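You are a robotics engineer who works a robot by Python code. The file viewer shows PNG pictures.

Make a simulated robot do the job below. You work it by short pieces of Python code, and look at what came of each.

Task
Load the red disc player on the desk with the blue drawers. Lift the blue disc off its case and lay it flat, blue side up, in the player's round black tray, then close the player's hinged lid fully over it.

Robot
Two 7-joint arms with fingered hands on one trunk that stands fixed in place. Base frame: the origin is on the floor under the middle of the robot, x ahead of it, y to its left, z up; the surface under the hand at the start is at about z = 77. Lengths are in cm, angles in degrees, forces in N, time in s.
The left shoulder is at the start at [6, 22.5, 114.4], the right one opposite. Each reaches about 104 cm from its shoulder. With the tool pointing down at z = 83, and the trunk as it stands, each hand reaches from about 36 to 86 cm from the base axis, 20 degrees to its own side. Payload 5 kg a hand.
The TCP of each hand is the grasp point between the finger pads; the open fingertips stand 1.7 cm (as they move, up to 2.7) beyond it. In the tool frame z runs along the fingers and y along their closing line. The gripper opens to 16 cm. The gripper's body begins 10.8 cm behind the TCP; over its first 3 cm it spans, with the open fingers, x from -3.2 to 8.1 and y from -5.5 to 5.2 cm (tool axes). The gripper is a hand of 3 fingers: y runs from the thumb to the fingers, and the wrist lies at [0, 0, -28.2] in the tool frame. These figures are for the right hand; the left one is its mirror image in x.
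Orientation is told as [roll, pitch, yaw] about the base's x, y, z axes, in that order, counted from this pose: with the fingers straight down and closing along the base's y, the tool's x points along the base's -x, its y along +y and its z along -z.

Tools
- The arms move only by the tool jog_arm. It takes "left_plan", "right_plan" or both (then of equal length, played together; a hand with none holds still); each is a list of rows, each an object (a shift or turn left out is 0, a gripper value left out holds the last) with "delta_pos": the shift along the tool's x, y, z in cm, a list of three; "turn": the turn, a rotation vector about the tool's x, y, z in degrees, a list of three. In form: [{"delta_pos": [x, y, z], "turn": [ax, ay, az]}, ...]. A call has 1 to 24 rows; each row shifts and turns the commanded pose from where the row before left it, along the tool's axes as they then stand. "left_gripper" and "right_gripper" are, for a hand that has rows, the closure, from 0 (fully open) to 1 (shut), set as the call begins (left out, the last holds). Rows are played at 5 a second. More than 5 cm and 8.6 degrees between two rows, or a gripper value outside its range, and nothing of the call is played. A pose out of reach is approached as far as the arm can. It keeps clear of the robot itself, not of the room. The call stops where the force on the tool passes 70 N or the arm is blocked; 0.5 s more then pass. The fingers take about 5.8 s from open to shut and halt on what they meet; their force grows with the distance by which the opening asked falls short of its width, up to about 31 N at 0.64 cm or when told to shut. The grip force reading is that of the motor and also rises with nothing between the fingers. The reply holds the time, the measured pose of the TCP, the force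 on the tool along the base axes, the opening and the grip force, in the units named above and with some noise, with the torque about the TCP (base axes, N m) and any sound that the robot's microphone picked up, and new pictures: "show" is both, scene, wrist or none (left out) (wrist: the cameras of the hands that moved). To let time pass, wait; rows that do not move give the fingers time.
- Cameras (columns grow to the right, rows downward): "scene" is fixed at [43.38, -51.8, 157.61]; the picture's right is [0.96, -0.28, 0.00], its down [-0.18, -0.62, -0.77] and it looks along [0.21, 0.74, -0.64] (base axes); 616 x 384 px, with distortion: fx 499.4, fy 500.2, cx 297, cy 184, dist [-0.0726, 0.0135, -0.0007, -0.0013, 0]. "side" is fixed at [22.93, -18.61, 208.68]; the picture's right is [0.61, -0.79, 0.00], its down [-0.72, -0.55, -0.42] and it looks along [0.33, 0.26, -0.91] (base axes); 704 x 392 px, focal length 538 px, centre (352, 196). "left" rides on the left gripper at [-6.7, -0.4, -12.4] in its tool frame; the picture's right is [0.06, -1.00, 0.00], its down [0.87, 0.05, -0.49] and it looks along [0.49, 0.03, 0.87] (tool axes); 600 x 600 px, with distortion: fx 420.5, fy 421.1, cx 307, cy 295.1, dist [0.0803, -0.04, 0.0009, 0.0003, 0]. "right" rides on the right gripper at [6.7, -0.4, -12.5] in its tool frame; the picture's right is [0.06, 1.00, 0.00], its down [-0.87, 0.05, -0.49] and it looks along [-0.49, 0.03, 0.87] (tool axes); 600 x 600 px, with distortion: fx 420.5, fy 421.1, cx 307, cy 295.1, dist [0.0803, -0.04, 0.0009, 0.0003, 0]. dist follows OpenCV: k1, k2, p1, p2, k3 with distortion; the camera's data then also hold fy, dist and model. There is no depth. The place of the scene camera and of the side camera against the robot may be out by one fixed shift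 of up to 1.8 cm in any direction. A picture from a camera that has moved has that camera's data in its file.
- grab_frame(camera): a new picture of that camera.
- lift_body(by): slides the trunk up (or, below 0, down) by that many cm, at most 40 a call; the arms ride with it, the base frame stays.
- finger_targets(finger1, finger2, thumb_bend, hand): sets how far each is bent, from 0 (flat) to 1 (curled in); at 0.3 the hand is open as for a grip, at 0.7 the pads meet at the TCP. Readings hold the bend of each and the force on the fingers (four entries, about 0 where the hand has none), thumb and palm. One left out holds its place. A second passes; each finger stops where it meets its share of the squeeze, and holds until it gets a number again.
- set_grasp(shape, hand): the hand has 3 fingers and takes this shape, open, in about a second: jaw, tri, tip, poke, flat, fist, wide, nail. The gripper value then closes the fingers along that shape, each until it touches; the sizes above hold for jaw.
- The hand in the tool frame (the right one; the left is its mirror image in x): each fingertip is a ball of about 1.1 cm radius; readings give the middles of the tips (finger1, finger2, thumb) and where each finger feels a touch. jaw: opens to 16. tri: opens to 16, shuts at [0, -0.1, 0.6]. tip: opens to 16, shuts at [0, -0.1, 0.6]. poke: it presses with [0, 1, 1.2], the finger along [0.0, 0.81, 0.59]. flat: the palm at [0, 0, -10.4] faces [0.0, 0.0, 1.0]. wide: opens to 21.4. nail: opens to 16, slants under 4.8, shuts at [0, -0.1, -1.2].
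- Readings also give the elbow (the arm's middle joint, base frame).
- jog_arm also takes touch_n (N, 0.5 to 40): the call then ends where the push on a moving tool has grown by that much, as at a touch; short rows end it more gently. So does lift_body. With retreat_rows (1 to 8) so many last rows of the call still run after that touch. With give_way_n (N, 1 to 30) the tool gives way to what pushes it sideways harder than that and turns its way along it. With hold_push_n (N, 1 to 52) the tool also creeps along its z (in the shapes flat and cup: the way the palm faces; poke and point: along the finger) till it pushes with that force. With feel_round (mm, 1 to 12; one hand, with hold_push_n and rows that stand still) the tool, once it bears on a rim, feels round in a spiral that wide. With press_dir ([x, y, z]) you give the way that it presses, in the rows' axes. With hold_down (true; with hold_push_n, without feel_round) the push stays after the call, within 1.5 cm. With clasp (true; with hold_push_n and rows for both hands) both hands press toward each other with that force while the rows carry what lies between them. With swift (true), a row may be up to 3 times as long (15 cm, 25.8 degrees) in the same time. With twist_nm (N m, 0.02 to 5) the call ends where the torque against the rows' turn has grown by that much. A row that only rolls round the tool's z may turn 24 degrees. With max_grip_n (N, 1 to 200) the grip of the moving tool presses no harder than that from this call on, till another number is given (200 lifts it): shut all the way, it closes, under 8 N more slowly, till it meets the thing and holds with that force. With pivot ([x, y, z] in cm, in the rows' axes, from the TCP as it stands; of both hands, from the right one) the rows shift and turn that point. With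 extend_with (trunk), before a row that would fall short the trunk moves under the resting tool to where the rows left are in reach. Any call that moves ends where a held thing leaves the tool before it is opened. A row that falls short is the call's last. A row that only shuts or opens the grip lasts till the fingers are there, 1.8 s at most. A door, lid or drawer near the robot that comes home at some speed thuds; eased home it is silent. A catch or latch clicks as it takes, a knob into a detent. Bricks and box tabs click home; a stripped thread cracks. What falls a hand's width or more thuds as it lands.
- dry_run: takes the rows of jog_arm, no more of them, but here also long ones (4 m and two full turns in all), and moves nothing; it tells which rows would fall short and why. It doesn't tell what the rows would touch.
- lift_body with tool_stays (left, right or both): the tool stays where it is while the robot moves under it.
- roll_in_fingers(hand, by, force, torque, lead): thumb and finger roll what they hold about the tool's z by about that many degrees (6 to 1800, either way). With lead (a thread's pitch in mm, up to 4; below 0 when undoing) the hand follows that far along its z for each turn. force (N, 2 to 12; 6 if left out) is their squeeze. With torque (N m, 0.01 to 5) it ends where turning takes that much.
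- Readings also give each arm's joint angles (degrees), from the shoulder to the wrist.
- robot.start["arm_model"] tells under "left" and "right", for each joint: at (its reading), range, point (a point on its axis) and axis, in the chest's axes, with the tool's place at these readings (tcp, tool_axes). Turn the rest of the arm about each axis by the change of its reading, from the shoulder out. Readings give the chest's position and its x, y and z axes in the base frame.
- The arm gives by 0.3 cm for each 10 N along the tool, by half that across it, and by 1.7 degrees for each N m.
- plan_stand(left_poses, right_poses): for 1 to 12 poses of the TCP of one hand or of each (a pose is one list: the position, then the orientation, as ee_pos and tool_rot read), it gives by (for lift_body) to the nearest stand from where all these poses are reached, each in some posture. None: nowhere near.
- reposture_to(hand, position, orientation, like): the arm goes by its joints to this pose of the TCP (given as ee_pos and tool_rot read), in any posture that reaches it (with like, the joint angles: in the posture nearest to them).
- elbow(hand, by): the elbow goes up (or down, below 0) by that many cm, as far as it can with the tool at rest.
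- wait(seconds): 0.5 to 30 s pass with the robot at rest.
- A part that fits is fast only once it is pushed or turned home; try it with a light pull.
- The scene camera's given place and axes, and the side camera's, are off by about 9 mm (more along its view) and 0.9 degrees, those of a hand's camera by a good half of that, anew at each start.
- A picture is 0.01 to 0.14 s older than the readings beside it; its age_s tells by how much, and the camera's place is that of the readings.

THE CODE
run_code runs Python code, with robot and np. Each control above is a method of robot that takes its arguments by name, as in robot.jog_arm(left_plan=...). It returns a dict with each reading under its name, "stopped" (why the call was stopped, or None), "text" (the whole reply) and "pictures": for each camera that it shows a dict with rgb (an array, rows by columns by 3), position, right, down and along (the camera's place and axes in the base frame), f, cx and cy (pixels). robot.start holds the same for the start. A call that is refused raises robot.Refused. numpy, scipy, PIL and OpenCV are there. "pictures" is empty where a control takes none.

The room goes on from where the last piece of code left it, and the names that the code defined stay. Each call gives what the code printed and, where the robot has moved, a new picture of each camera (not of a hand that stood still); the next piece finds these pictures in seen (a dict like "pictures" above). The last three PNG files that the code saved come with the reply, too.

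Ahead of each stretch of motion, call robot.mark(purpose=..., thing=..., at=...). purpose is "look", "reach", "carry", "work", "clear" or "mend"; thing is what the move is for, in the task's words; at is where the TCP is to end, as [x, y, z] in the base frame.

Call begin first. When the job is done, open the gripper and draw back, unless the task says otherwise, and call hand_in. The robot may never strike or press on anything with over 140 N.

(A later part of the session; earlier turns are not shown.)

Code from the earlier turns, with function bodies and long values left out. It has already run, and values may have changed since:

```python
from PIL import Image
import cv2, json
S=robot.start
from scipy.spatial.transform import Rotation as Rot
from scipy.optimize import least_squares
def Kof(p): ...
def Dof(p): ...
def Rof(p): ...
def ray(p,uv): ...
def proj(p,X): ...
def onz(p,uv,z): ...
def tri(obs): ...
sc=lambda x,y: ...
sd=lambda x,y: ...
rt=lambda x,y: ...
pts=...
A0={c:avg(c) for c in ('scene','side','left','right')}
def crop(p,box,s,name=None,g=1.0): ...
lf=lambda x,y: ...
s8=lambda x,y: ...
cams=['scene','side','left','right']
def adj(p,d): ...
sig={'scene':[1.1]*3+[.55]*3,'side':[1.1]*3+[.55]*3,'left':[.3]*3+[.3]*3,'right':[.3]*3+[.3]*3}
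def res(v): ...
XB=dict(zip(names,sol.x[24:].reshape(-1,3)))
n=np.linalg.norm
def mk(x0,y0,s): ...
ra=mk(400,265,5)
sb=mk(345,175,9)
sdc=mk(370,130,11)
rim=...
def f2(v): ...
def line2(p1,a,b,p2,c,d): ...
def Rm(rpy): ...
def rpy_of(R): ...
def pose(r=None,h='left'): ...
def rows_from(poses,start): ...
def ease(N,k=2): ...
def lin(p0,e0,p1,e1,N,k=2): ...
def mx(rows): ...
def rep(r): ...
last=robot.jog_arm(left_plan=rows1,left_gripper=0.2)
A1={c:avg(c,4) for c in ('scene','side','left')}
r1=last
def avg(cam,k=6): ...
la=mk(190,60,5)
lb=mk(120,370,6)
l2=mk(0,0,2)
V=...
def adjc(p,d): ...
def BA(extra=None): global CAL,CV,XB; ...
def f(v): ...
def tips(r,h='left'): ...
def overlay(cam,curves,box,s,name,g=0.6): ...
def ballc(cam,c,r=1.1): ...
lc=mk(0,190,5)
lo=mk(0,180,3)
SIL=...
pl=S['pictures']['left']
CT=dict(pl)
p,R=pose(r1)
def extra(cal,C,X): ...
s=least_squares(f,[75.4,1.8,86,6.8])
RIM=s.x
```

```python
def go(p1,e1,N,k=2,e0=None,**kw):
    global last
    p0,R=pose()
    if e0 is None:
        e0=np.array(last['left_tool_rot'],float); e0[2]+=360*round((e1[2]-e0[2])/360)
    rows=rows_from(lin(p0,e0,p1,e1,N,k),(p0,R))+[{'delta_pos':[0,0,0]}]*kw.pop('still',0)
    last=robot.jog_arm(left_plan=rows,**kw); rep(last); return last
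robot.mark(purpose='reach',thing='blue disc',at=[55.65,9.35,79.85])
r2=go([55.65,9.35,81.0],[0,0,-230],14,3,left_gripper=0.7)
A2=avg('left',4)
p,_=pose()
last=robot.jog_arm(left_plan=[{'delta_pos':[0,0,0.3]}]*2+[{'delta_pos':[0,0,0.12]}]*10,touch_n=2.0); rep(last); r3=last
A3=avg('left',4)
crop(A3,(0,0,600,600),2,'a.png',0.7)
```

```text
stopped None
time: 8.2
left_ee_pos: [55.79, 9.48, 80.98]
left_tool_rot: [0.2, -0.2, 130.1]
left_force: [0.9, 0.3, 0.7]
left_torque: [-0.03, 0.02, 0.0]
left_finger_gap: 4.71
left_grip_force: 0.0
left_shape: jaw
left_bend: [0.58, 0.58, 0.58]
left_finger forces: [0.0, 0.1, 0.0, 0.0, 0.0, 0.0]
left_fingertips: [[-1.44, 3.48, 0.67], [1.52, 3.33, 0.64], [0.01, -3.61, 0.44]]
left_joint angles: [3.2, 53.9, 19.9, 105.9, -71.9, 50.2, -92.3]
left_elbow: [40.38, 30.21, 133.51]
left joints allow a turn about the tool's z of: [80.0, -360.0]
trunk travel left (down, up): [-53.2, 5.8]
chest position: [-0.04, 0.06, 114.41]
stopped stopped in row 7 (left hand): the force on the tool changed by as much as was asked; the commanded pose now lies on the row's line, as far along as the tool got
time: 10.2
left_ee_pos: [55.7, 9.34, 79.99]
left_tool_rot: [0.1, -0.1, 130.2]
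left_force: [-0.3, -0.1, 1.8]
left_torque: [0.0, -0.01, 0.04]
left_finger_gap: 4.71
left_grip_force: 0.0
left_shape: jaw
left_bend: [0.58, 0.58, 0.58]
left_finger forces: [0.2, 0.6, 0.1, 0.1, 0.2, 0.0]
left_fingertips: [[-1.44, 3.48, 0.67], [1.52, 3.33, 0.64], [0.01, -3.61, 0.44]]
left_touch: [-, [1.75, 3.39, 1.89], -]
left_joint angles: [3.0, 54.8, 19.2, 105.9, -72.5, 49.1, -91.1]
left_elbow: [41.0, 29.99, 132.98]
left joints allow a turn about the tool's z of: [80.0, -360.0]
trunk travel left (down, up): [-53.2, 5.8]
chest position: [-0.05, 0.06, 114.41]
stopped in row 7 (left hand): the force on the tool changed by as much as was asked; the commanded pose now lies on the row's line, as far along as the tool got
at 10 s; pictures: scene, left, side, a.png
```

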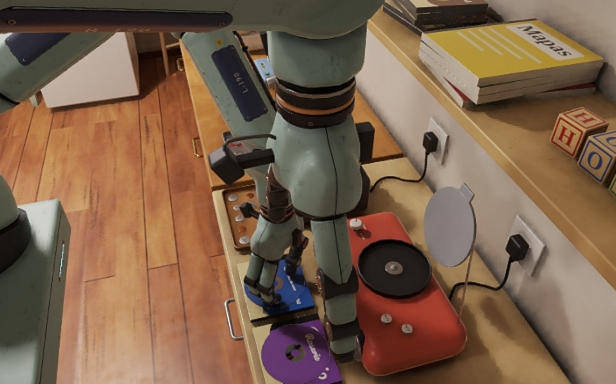

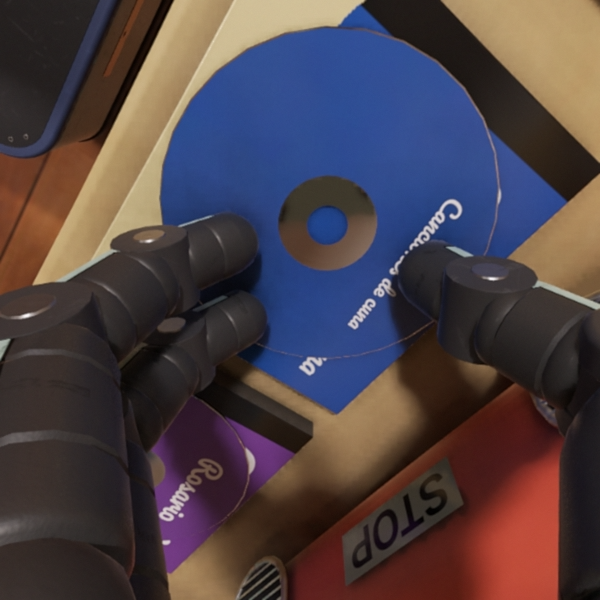

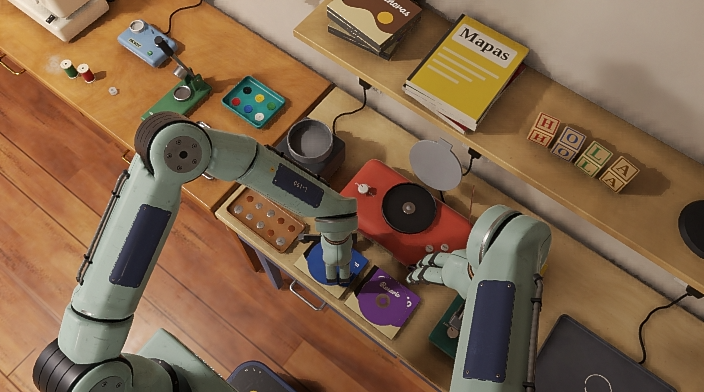

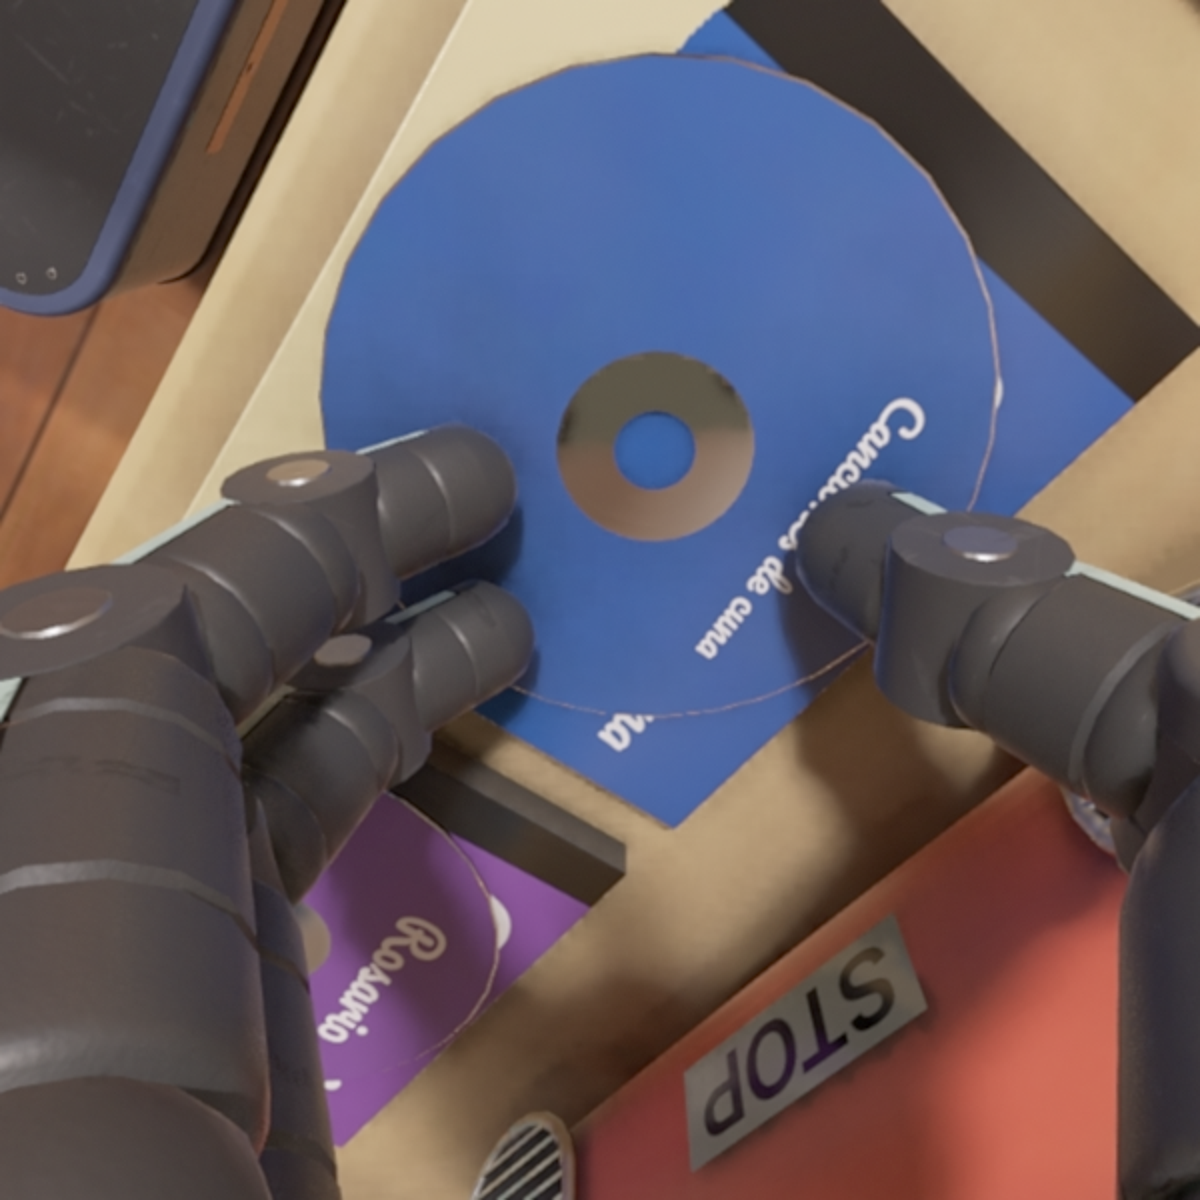

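```python
def cam_l(a): return adjc(a,CAL['left'])
c3=cam_l(A3); print('disc',onz(c3,l2(654,451),78.15),'case corner',onz(c3,l2(673,829),78.03))
robot.mark(purpose='work',thing='blue disc',at=[52.4,13.3,79.9])
p,R=pose(); sh=np.array([-3.3,3.95,0]); 
Rt=Rm([0,0,130])@Rot.from_euler('x',-1.0,degrees=True).as_matrix()
path=[(p+[0,0,-0.03],Rt),(p+[0,0,-0.03],Rt)]+[(p+[0,0,-0.03]+sh*0.33*t,Rt) for t in ease(6,1)]
last=robot.jog_arm(left_plan=rows_from(path,(p,R)),hold_push_n=3); rep(last); r4=last
A4=avg('left',4)
crop(A4,(0,0,600,600),2,'a.png',0.7)
```

```text
disc [54.76 10.25 78.15] case corner [60.86  3.18 78.03]
stopped None
time: 12.3
left_ee_pos: [54.66, 10.69, 80.05]
left_tool_rot: [0.8, 0.7, 129.7]
left_force: [0.8, 0.4, 4.0]
left_torque: [0.12, -0.14, -0.07]
left_finger_gap: 4.83
left_grip_force: 0.0
left_shape: jaw
left_bend: [0.58, 0.58, 0.58]
left_finger forces: [0.0, 0.0, 0.1, 0.1, 3.8, 0.1]
left_fingertips: [[-1.44, 3.48, 0.67], [1.52, 3.33, 0.64], [0.04, -3.6, 0.45]]
left_touch: [-, -, [-0.72, -4.1, 1.84]]
left_joint angles: [4.9, 53.2, 19.2, 108.6, -72.6, 47.0, -91.1]
left_elbow: [40.27, 31.2, 133.85]
left joints allow a turn about the tool's z of: [80.0, -360.0]
trunk travel left (down, up): [-53.2, 5.8]
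chest position: [-0.06, 0.06, 114.41]
at 12 s; pictures: scene, left, side, a.png
```

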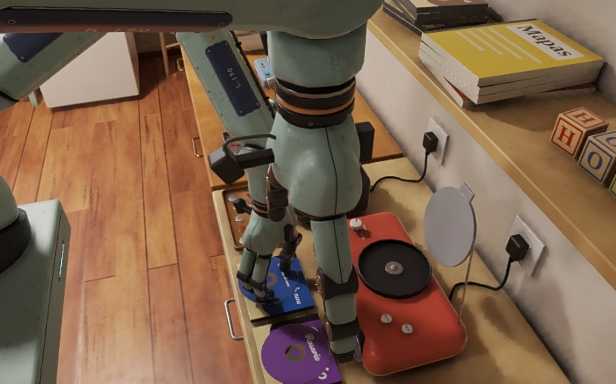

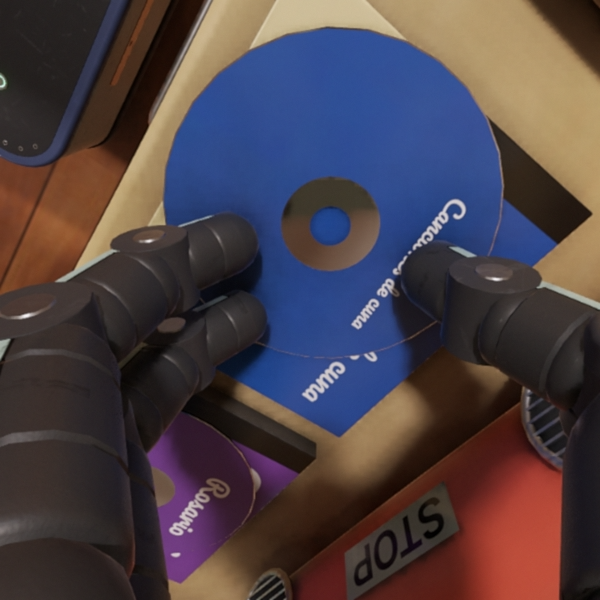

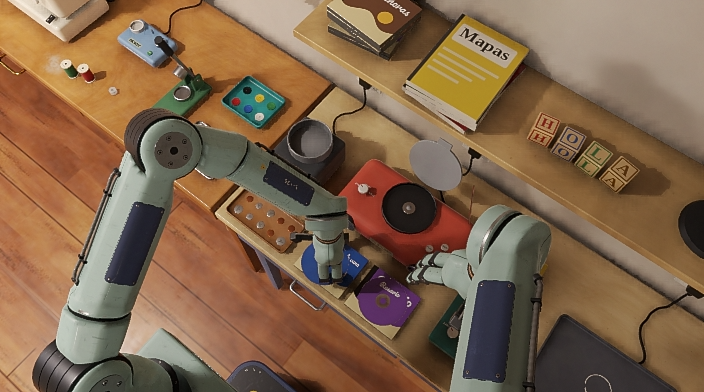

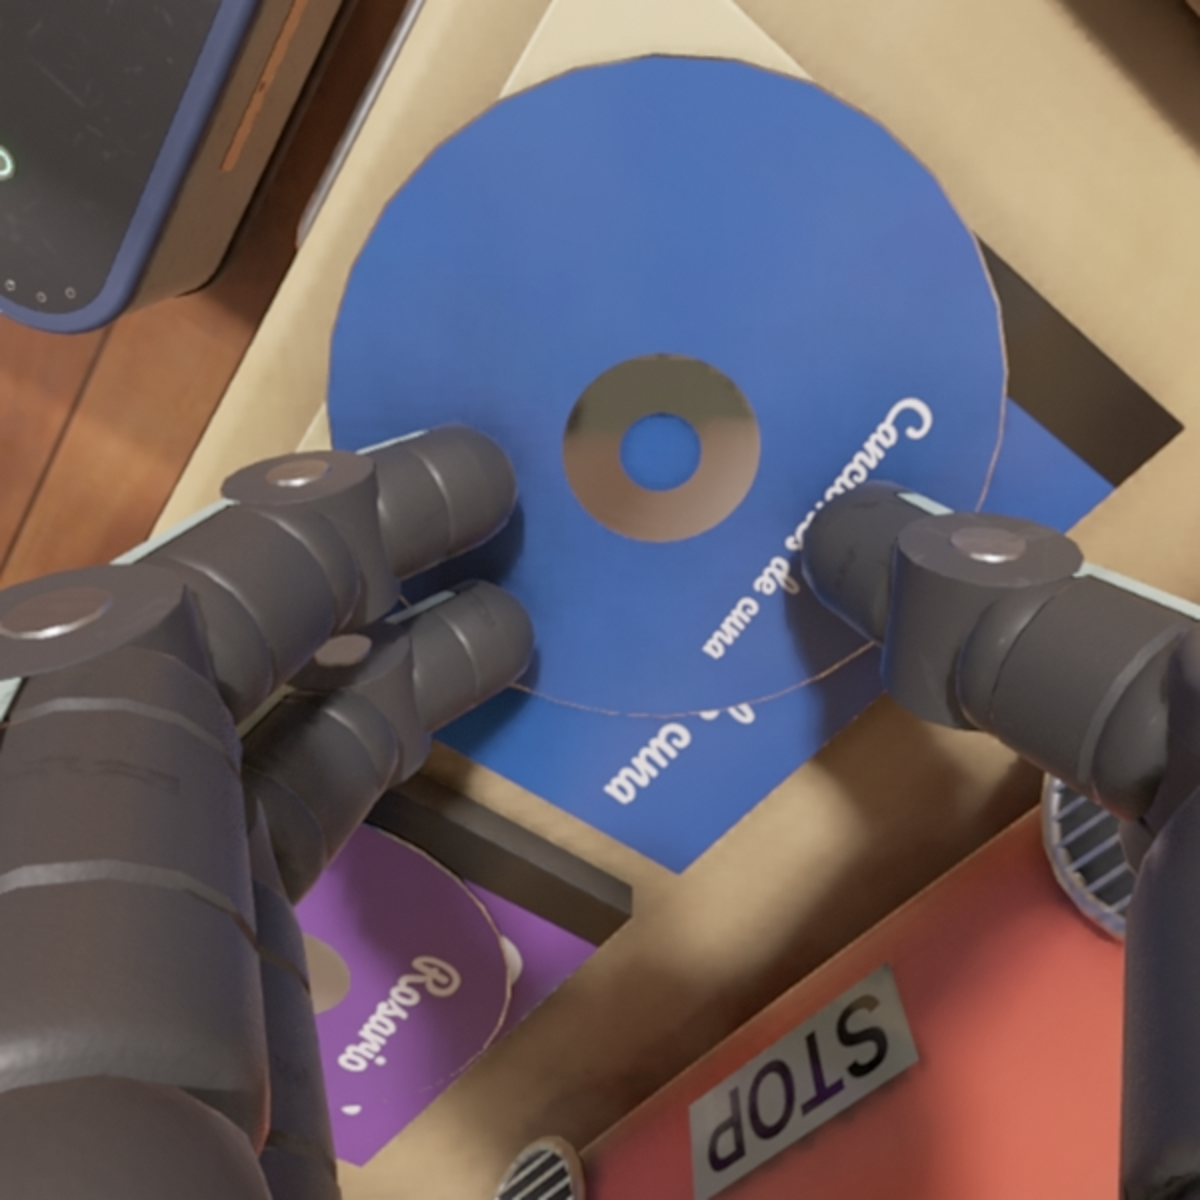

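```python
c4=cam_l(A4); d=onz(c4,l2(660,452),78.15)
fl=onz(c4,l2(1184,427),78.03); ne=onz(c4,l2(530,45),78.03)
print('disc',d,'farR',onz(c4,l2(679,875),78.03),'farL',fl,'near edge',ne,'left edge',onz(c4,l2(770,38),78.03))
tgt=np.array([ne[0]+2.95,fl[1]-3.15,78.15]); sh=tgt-d; print('shift',sh)
assert n(sh-[-2.2,2.65,0])<0.6
p,R=pose()
R1=Rm([0,0,130])
path=[(p+sh*t+[0,0,-0.03*min(1,2*t)],R1@Rot.from_euler('x',-1.0+0.7*min(1,2*t),degrees=True).as_matrix()) for t in ease(10,2)]
last=robot.jog_arm(left_plan=rows_from(path,(p,Rt)),hold_push_n=3); rep(last); r5=last
A5=avg('left',4)
crop(A5,(0,0,600,600),2,'a.png',0.7)
```

```text
disc [53.67 11.66 78.15] farR [60.7   3.29 78.03] farL [60.8  17.37 78.03] near edge [48.41 15.37 78.03] left edge [51.17 17.47 78.03]
shift [-2.31  2.56  0.  ]
stopped None
time: 14.6
left_ee_pos: [52.31, 13.19, 80.05]
left_tool_rot: [0.4, 0.3, 129.6]
left_force: [0.4, -0.8, 3.9]
left_torque: [0.06, -0.13, -0.01]
left_finger_gap: 4.75
left_grip_force: 0.1
left_shape: jaw
left_bend: [0.58, 0.58, 0.58]
left_finger forces: [0.1, 0.2, 0.0, 0.1, 3.6, 0.0]
left_fingertips: [[-1.44, 3.48, 0.67], [1.52, 3.33, 0.64], [0.04, -3.6, 0.45]]
left_touch: [-, -, [-0.2, -4.02, 1.8]]
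left_joint angles: [6.1, 50.3, 17.6, 114.3, -74.7, 43.7, -87.8]
left_elbow: [39.27, 32.72, 134.99]
left joints allow a turn about the tool's z of: [80.0, -360.0]
trunk travel left (down, up): [-53.2, 5.8]
chest position: [-0.07, 0.06, 114.41]
at 15 s; pictures: scene, left, side, a.png
```

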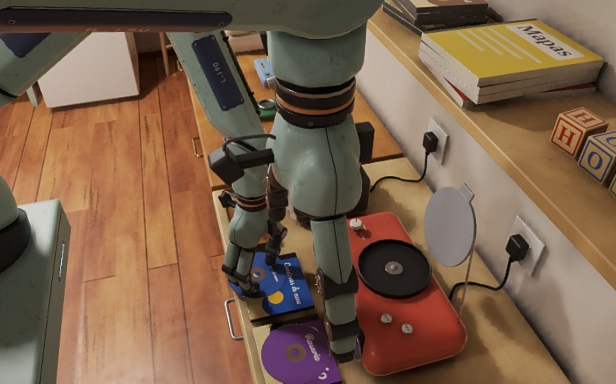

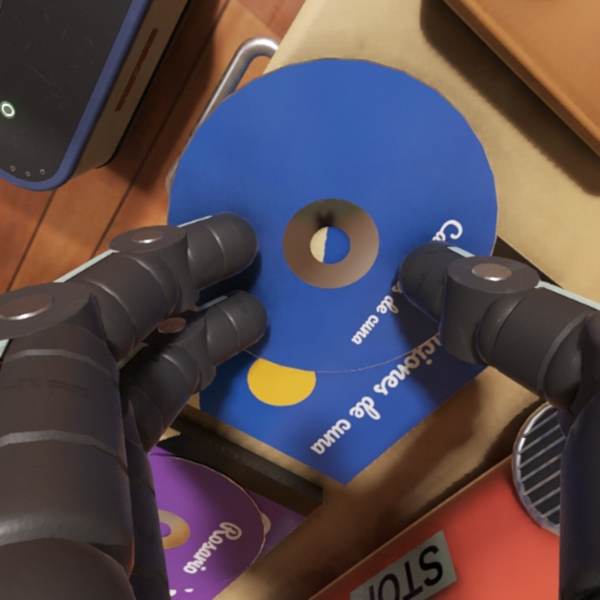

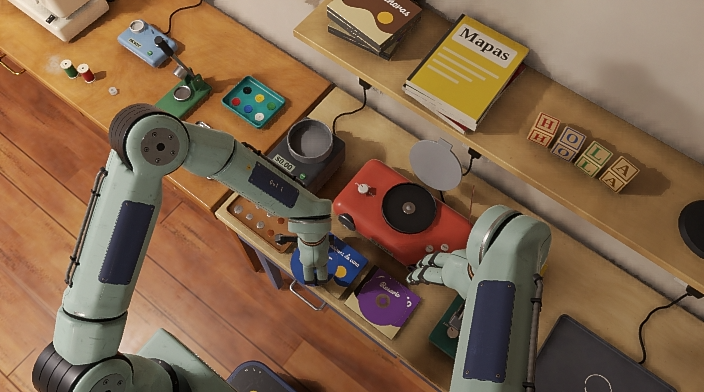

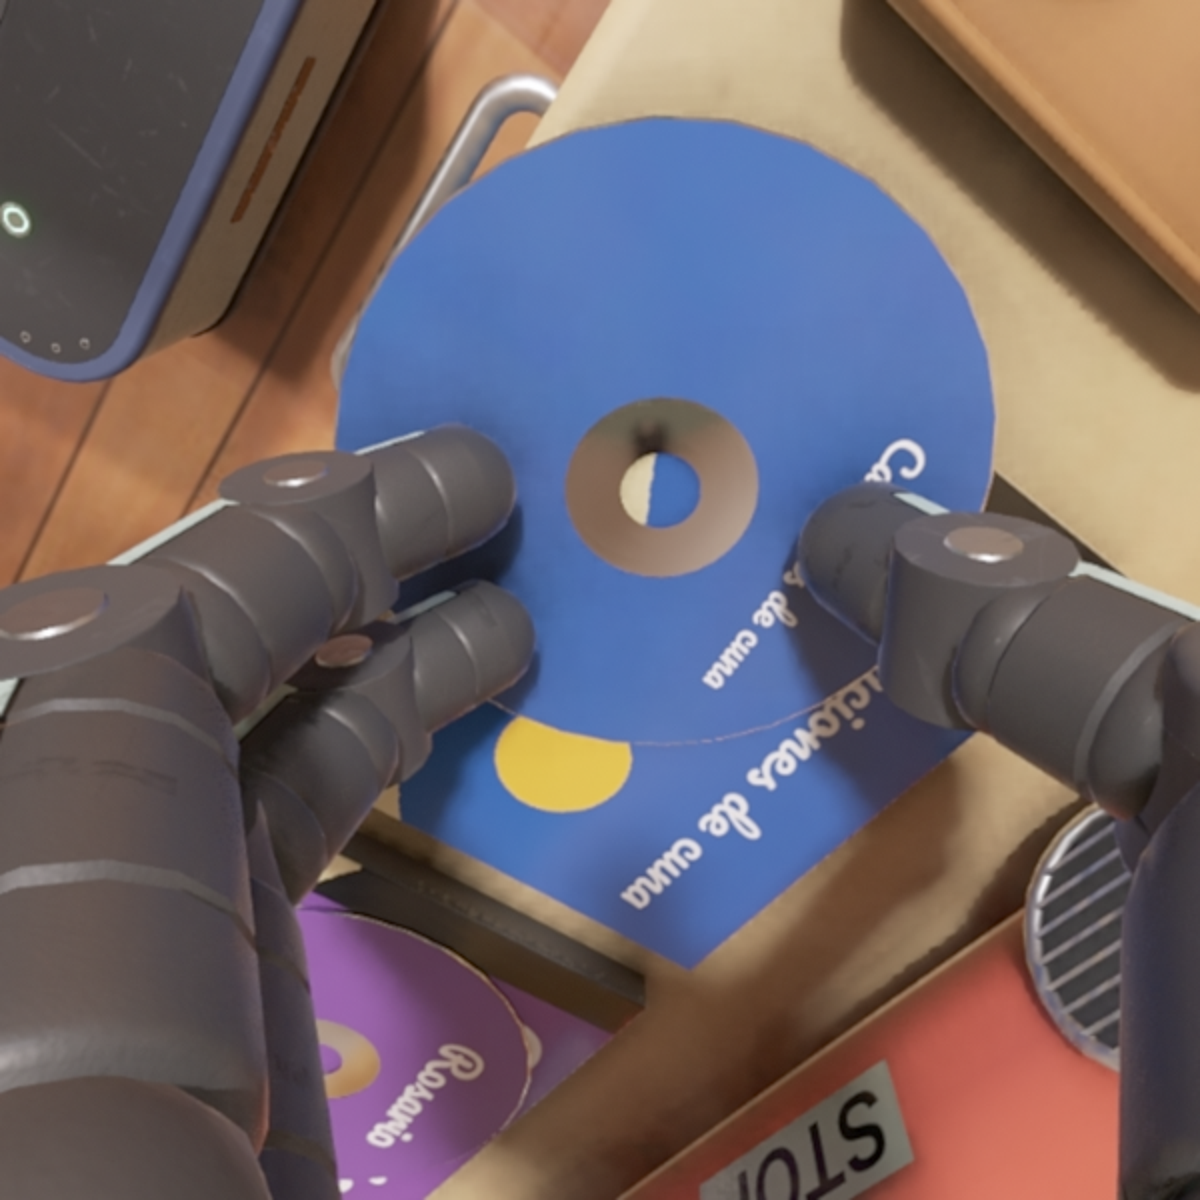

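```python
c5=cam_l(A5); d=onz(c5,l2(660,490),78.15)
le=onz(c5,l2(1040,503),78.03); fr=onz(c5,l2(691,971),78.03)
print('disc',d,'farR',fr,'left edge',le,'far edge',onz(c5,l2(965,738),78.03),'coin tray',onz(c5,l2(1050,160),78.),onz(c5,l2(1190,305),78.))
tgt=np.array([48.41+2.95,le[1]-3.15,78.15]); sh=tgt-d; print('shift',sh)
assert n(sh)<1.0
p,R=pose()
path=[(p+sh*t,R) for t in ease(4,1)]
last=robot.jog_arm(left_plan=rows_from(path,(p,R))); rep(last); r6=last
A6=avg('left',4)
crop(A6,(0,0,600,600),2,'a.png',0.7)
```

```text
disc [51.95 13.55 78.15] farR [60.94  3.26 78.03] left edge [57.84 17.5  78.03] far edge [60.9  12.87 78.03] coin tray [53.48 21.31 78.  ] [57.01 21.24 78.  ]
shift [-0.59  0.8   0.  ]
stopped None
time: 15.9
left_ee_pos: [51.64, 13.98, 79.99]
left_tool_rot: [0.1, 0.2, 129.5]
left_force: [0.9, -1.2, 3.3]
left_torque: [0.04, -0.05, 0.01]
left_finger_gap: 4.86
left_grip_force: 0.1
left_shape: jaw
left_bend: [0.58, 0.58, 0.58]
left_finger forces: [0.2, 0.4, 0.1, 0.0, 2.1, 0.1]
left_fingertips: [[-1.44, 3.48, 0.67], [1.47, 3.47, 0.6], [0.04, -3.6, 0.45]]
left_touch: [-, [1.16, 3.43, 1.88], [-0.2, -4.07, 1.97]]
left_joint angles: [6.5, 49.3, 17.1, 116.0, -75.4, 42.6, -86.9]
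left_elbow: [38.95, 32.71, 135.31]
left joints allow a turn about the tool's z of: [80.0, -360.0]
trunk travel left (down, up): [-53.2, 5.8]
chest position: [-0.06, 0.05, 114.41]
at 16 s; pictures: scene, left, side, a.png
```

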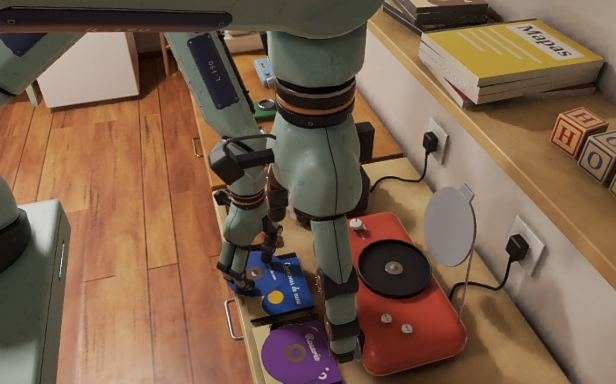

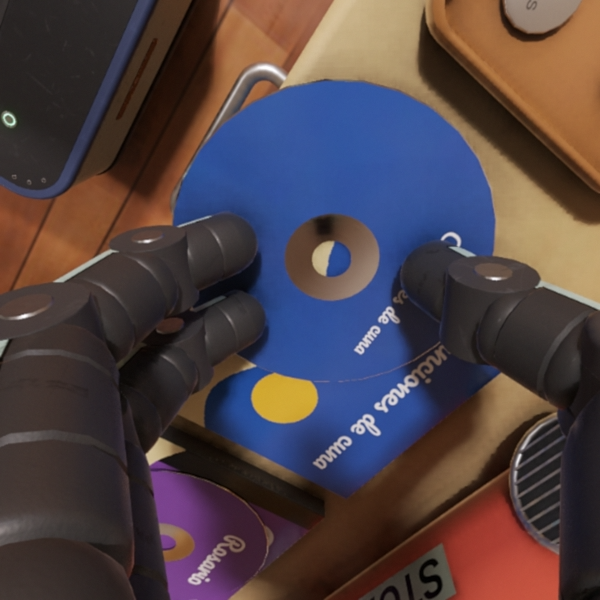

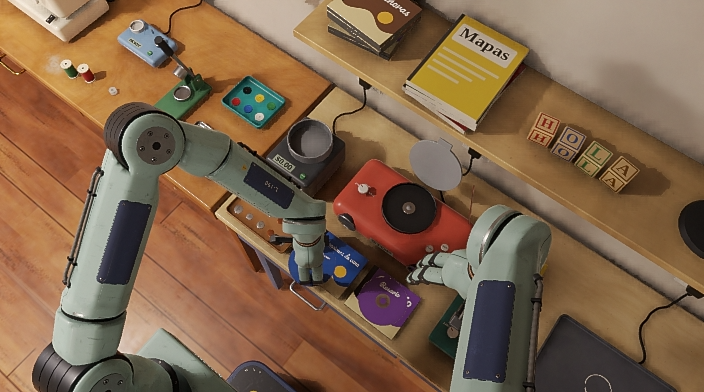

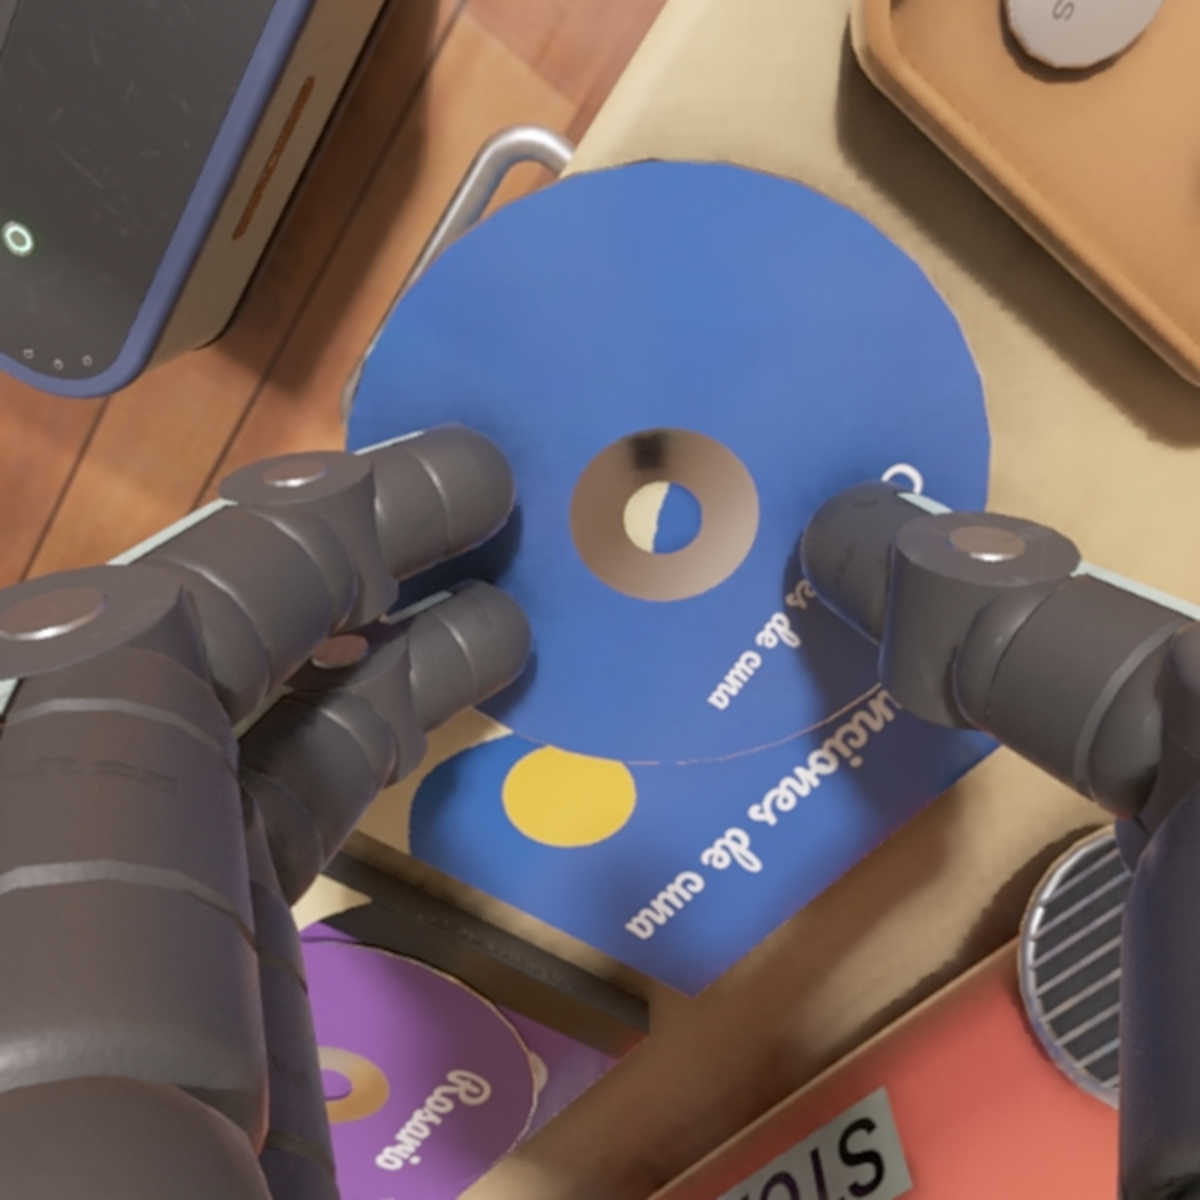

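```python
c6=cam_l(A6); d=onz(c6,l2(662,518),78.15); print('disc',d,'farR',onz(c6,l2(695,997),78.03))
p,R=pose(); sh=np.array([-0.85,0.5,-0.02])
path=[(p+sh*t,R) for t in ease(5,1)]
last=robot.jog_arm(left_plan=rows_from(path,(p,R))); rep(last); r7=last
A7=avg('left',4)
crop(A7,(0,0,600,600),2,'a.png',0.7)
```

```text
disc [51.52 13.94 78.15] farR [60.74  3.37 78.03]
stopped None
time: 17.4
left_ee_pos: [50.84, 14.48, 80.1]
left_tool_rot: [0.4, 0.2, 129.6]
left_force: [-0.9, -0.3, 3.2]
left_torque: [-0.08, 0.08, 0.04]
left_finger_gap: 4.97
left_grip_force: 0.0
left_shape: jaw
left_bend: [0.58, 0.58, 0.57]
left_finger forces: [1.3, 1.3, 0.1, 0.0, 0.0, 0.0]
left_fingertips: [[-1.58, 3.42, 0.63], [1.46, 3.37, 0.55], [-0.01, -3.58, 0.39]]
left_touch: [[-1.68, 3.24, 1.83], [1.41, 3.39, 1.85], -]
left_joint angles: [7.1, 48.6, 16.8, 117.4, -75.7, 41.7, -86.3]
left_elbow: [38.45, 33.33, 135.78]
left joints allow a turn about the tool's z of: [80.0, -360.0]
trunk travel left (down, up): [-53.2, 5.8]
chest position: [-0.06, 0.06, 114.41]
at 17 s; pictures: scene, left, side, a.png
```

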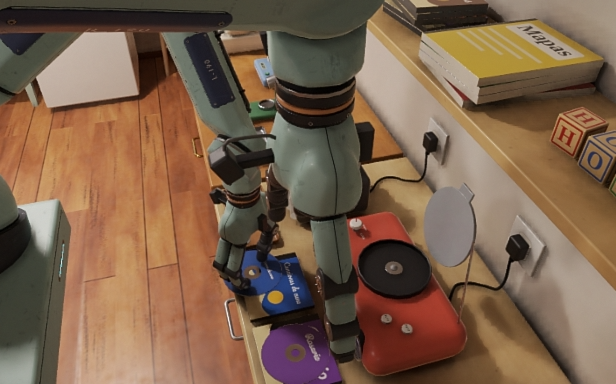

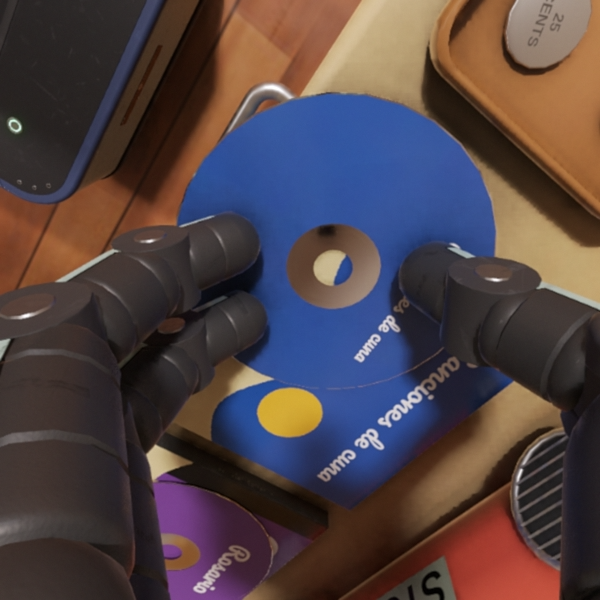

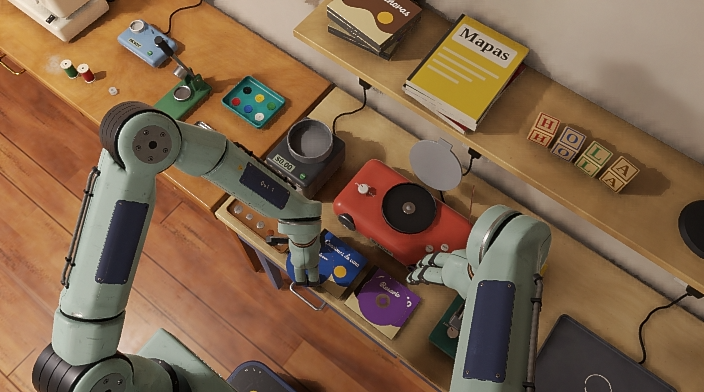

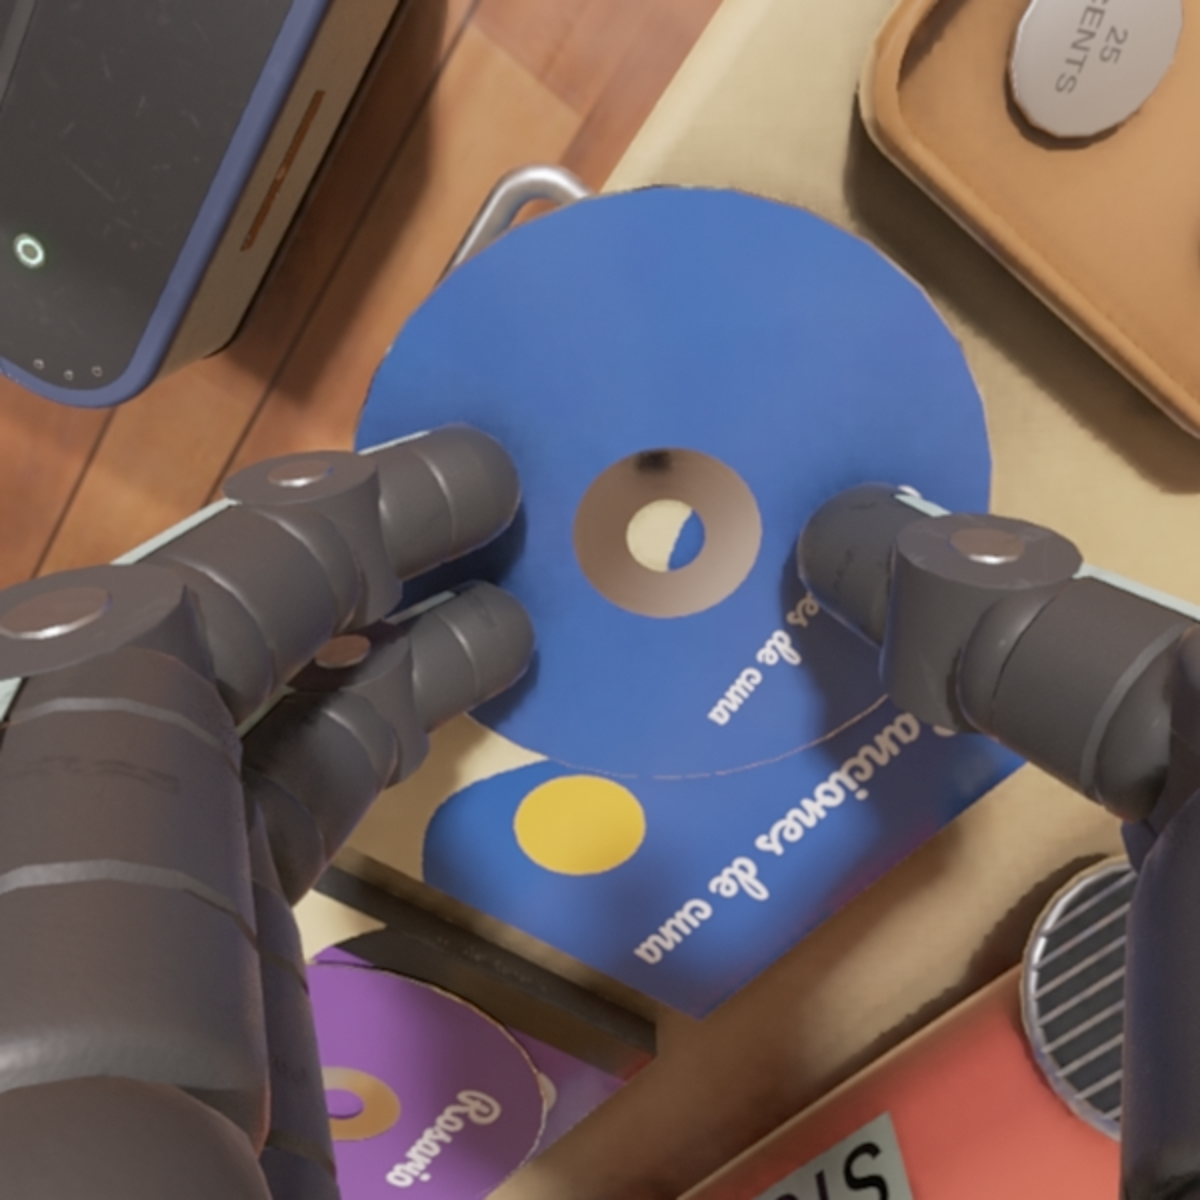

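```python
c7=cam_l(A7); d=onz(c7,l2(665,535),78.15); print('disc',d,'farR',onz(c7,l2(700,1020),78.03))
robot.mark(purpose='reach',thing='blue disc',at=[float(d[0]),float(d[1]),78.9])
last=robot.jog_arm(left_plan=[{'delta_pos':[0,0,-0.25]},{'delta_pos':[0,0,-0.45]}])
r8=go([d[0],d[1],80.8],[0,0,131],14,2,left_gripper=0.18)
A8=avg('left',6)
crop(A8,(0,0,600,600),2,'a.png',0.7)
```

```text
disc [51.09 14.29 78.15] farR [60.83  3.29 78.03]
stopped None
time: 22.6
left_ee_pos: [50.87, 14.37, 80.84]
left_tool_rot: [-0.2, -0.1, 131.1]
left_force: [-1.0, -0.4, 0.1]
left_torque: [0.01, -0.03, 0.0]
left_finger_gap: 13.04
left_grip_force: 0.0
left_shape: jaw
left_bend: [0.37, 0.37, 0.38]
left_finger forces: [0.1, 0.1, 0.0, 0.0, 0.0, 0.1]
left_fingertips: [[-1.44, 7.55, 0.7], [1.51, 7.64, 0.74], [0.02, -7.65, 0.37]]
left_joint angles: [6.3, 47.8, 16.8, 117.6, -75.2, 42.6, -85.1]
left_elbow: [38.03, 33.3, 136.03]
left joints allow a turn about the tool's z of: [90.0, -360.0]
trunk travel left (down, up): [-53.2, 5.8]
chest position: [-0.05, 0.06, 114.41]
at 23 s; pictures: scene, left, side, a.png
```

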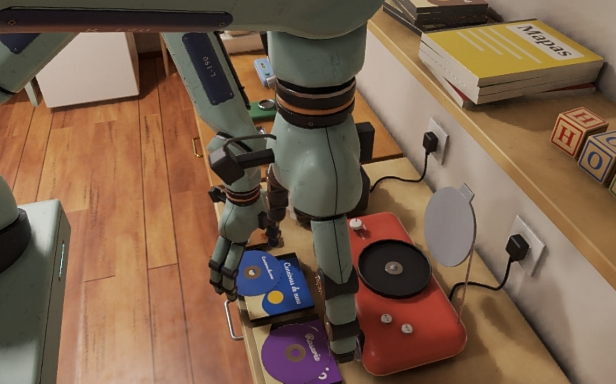

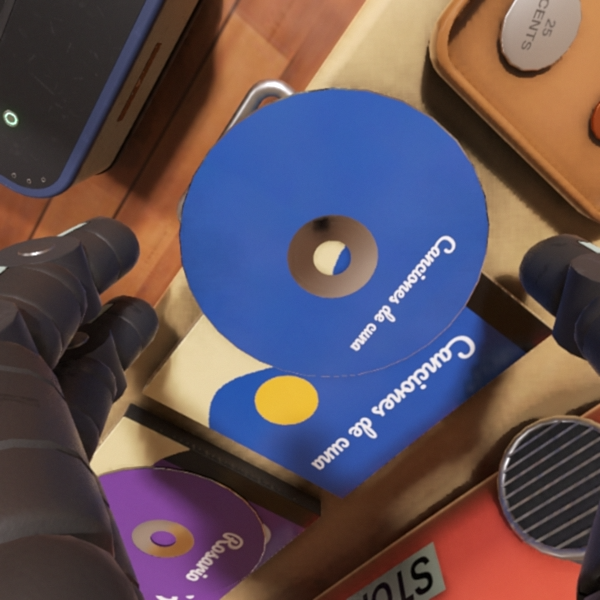

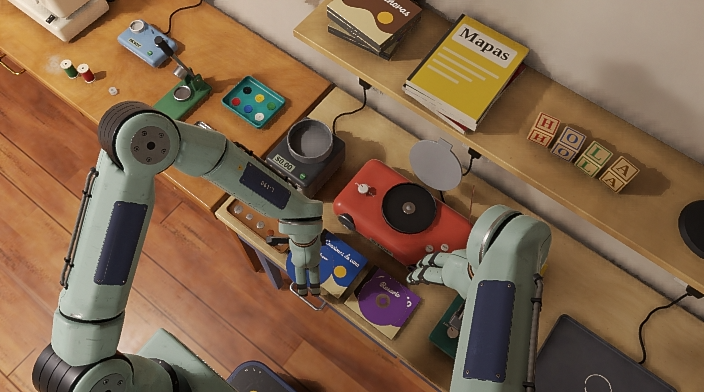

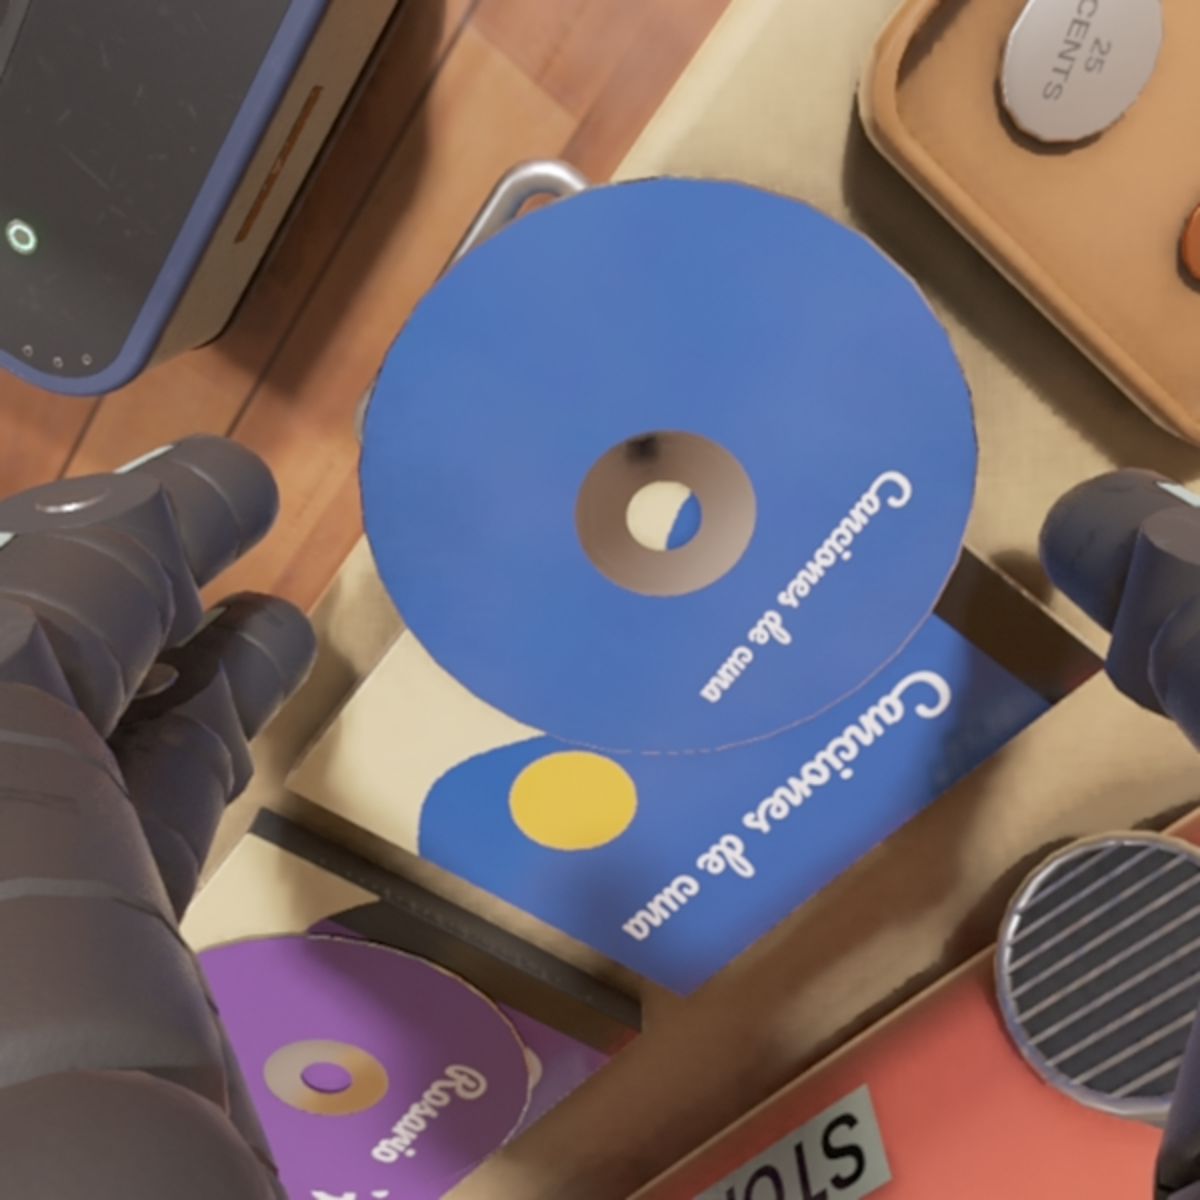

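```python
V['l8']=(A8,'left'); V['l3']=(A3,'left'); V['l4']=(A4,'left'); V['l7']=(A7,'left')
pts['case_nearR']['l8']=l2(286,783); pts['case_farR']['l8']=l2(686,997); pts['case_farL']['l8']=l2(1104,662)
pts['purple']['l8']=l2(327,1077); pts['pcase_nearL']['l8']=l2(250,832); pts['coin1']['l8']=l2(1082,46)
pts['blue']['l3']=l2(654,451); pts['case_farR']['l3']=l2(673,829); pts['case_farR']['l4']=l2(679,875); pts['case_farL']['l4']=l2(1184,427); pts['case_farR']['l7']=l2(700,1020)
pts['pcase_farL']['l3']=l2(626,873); pts['pcase_farL']['l4']=l2(633,916); pts['pcase_farL']['l8']=l2(641,1030)
pts['stop1']=dict(l1=l2(521,615),l3=l2(895,914),l4=l2(888,962),l8=l2(867,1083))
pts['stop2']=dict(l1=l2(517,644),l3=l2(929,1005),l4=l2(918,1056),l8=l2(891,1173))
pts['stop3']=dict(l1=l2(348,619),l3=l2(684,1074),l4=l2(690,1106))
SIL+=[('l8',r8,0,[l2(*q) for q in [(208,434),(250,449),(273,478),(277,505),(262,535)]]),('l8',r8,1,[l2(*q) for q in [(250,591),(292,605),(315,640),(305,672)]]),('l8',r8,2,[l2(*q) for q in [(1130,468),(1085,479),(1050,508),(1039,540),(1052,582)]]),
('l3',r3,0,[l2(*q) for q in [(455,423),(495,441),(514,480),(505,520)]]),('l3',r3,1,[l2(*q) for q in [(480,580),(520,600),(534,635),(520,672)]]),('l3',r3,2,[l2(*q) for q in [(865,480),(820,503),(797,550),(810,598)]])]
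def extra2(cal,C,X): return extra(cal,C,X)+[(X['blue'][2]-78.2)/0.08]
BA(extra2)
s=least_squares(f,[75.4,1.8,86,6.8]); print('rim',s.x,np.std(s.fun)); RIM=s.x
print(np.array(extra(CAL,0,0))*.08)
c8=cam_l(A8); zt=XB['blue'][2]
d=onz(c8,l2(663,516),zt); p,R=pose(); print('disc',d,'in tool',R.T@(d-p), 'BA view',onz(CV['l8'],l2(663,516),zt))
for uv in [(680,177),(977,450),(359,460),(660,753)]: print(n(onz(c8,l2(*uv),zt)-d))
print('tips',tips(last),n((tips(last)-d)[:,:2],axis=1))
print('coin tray',onz(c8,l2(1190,450),78.),'desk edge',onz(c8,l2(310,605),77.05),'case h',[ (z,onz(c8,l2(260,808),z)) for z in (76.9,77.1,77.3)],onz(c8,l2(250,832),zt-.12))
```

```text
60.384509454198835 {'scene': array([-0.76,  1.2 ,  1.23,  0.1 , -0.7 ,  0.09]), 'side': array([ 0.48, -0.33,  2.18,  0.08,  0.46,  0.04]), 'left': array([-0.85,  0.16, -0.17,  0.69, -0.15, -0.3 ]), 'right': array([ 0.1 , -0.02, -0.5 ,  0.2 , -0.16,  0.63])}
blue [54.68 10.41 78.21]
purple [54.56 -5.51 78.21]
spindle [75.75  2.33 84.96]
play [69.96 -7.58 85.03]
next [ 72.44 -10.39  85.11]
tabL [ 87.23   3.78 101.59]
tabR [ 87.28   0.52 101.54]
case_farR [60.82  3.34 78.05]
case_nearR [48.43  3.42 77.97]
case_nearL [48.51 17.54 78.04]
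case_farL [60.85 17.44 78.04]
pcase_nearL [48.43  1.6  78.04]
pcase_farL [60.77  1.49 78.04]
ant_base [ 81.48 -11.59  84.75]
ant_top [ 82.04  -8.65 100.97]
knob [72.59 14.16 86.42]
coin1 [51.43 24.25 77.62]
coin2 [55.7  24.26 77.59]
coin3 [55.73 27.9  77.45]
coin4 [51.46 38.87 77.51]
coin5 [55.53 38.46 77.49]
stop1 [64.54  5.89 80.2 ]
stop2 [64.53  5.91 82.29]
stop3 [64.54 -1.12 80.13]
rim [75.76  2.31 85.55  6.69] 0.11977781351771348
[ 0.01  0.01 -0.01 -0.01 -0.01 -0.05 -0.06 -0.01  0.04  0.08  0.06  0.08 -0.   -0.03  0.    0.    0.09  0.04  0.02 -0.02 -0.02 -0.08 -0.03  0.04
  0.09  0.1   0.1   0.    0.01 -0.01 -0.04 -0.1  -0.07 -0.06  0.02 -0.02  0.09  0.01 -0.02 -0.02  0.03  0.01  0.04  0.03 -0.01 -0.03 -0.08 -0.1
 -0.11  0.1   0.02  0.04  0.14]
disc [51.05 14.41 78.21] in tool [ 0.1  -0.15  2.63] BA view [51.09 14.36 78.21]
5.928810707074312
5.983275739809762
5.926932589554812
5.949830417544237
tips [[44.24 10.49 80.12]
 [46.11  8.21 80.07]
 [56.65 19.39 80.5 ]] [7.86 7.93 7.49]
coin tray [58.08 21.38 78.  ] desk edge [46.55  7.53 77.05] case h [(76.9, array([48.42,  1.29, 76.9 ])), (77.1, array([48.4,  1.5, 77.1])), (77.3, array([48.37,  1.72, 77.3 ]))] [48.43  1.73 78.09]
at 23 s; pictures: none, as the robot has not moved
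```

```python
rows=[{'delta_pos':[0.04,-0.08,0.25]},{'delta_pos':[0.04,-0.1,0.45]},{'delta_pos':[0,0,0.45]},{'delta_pos':[0,0,0.35]},{'delta_pos':[0,0,0.2]},{'delta_pos':[0,0,0.12]},{'delta_pos':[0,0,0.1]},{'delta_pos':[0,0,0.07]}]
last=robot.jog_arm(left_plan=rows,touch_n=2.5); rep(last); r9=last
A9=avg('left',4)
crop(A9,(0,0,600,600),2,'a.png',0.7)
```

```text
stopped None
time: 24.5
left_ee_pos: [51.05, 14.5, 78.7]
left_tool_rot: [-0.1, -0.1, 131.1]
left_force: [0.3, 1.1, -0.3]
left_torque: [0.01, 0.02, -0.01]
left_finger_gap: 13.04
left_grip_force: 0.1
left_shape: jaw
left_bend: [0.37, 0.37, 0.38]
left_finger forces: [0.1, 0.1, 0.0, 0.0, 0.0, 0.1]
left_fingertips: [[-1.44, 7.55, 0.7], [1.51, 7.64, 0.74], [0.02, -7.65, 0.37]]
left_joint angles: [6.1, 50.2, 15.2, 116.7, -77.0, 40.8, -83.1]
left_elbow: [39.38, 32.6, 135.11]
left joints allow a turn about the tool's z of: [90.0, -360.0]
trunk travel left (down, up): [-53.2, 5.8]
chest position: [-0.05, 0.06, 114.41]
at 25 s; pictures: scene, left, side, a.png
```

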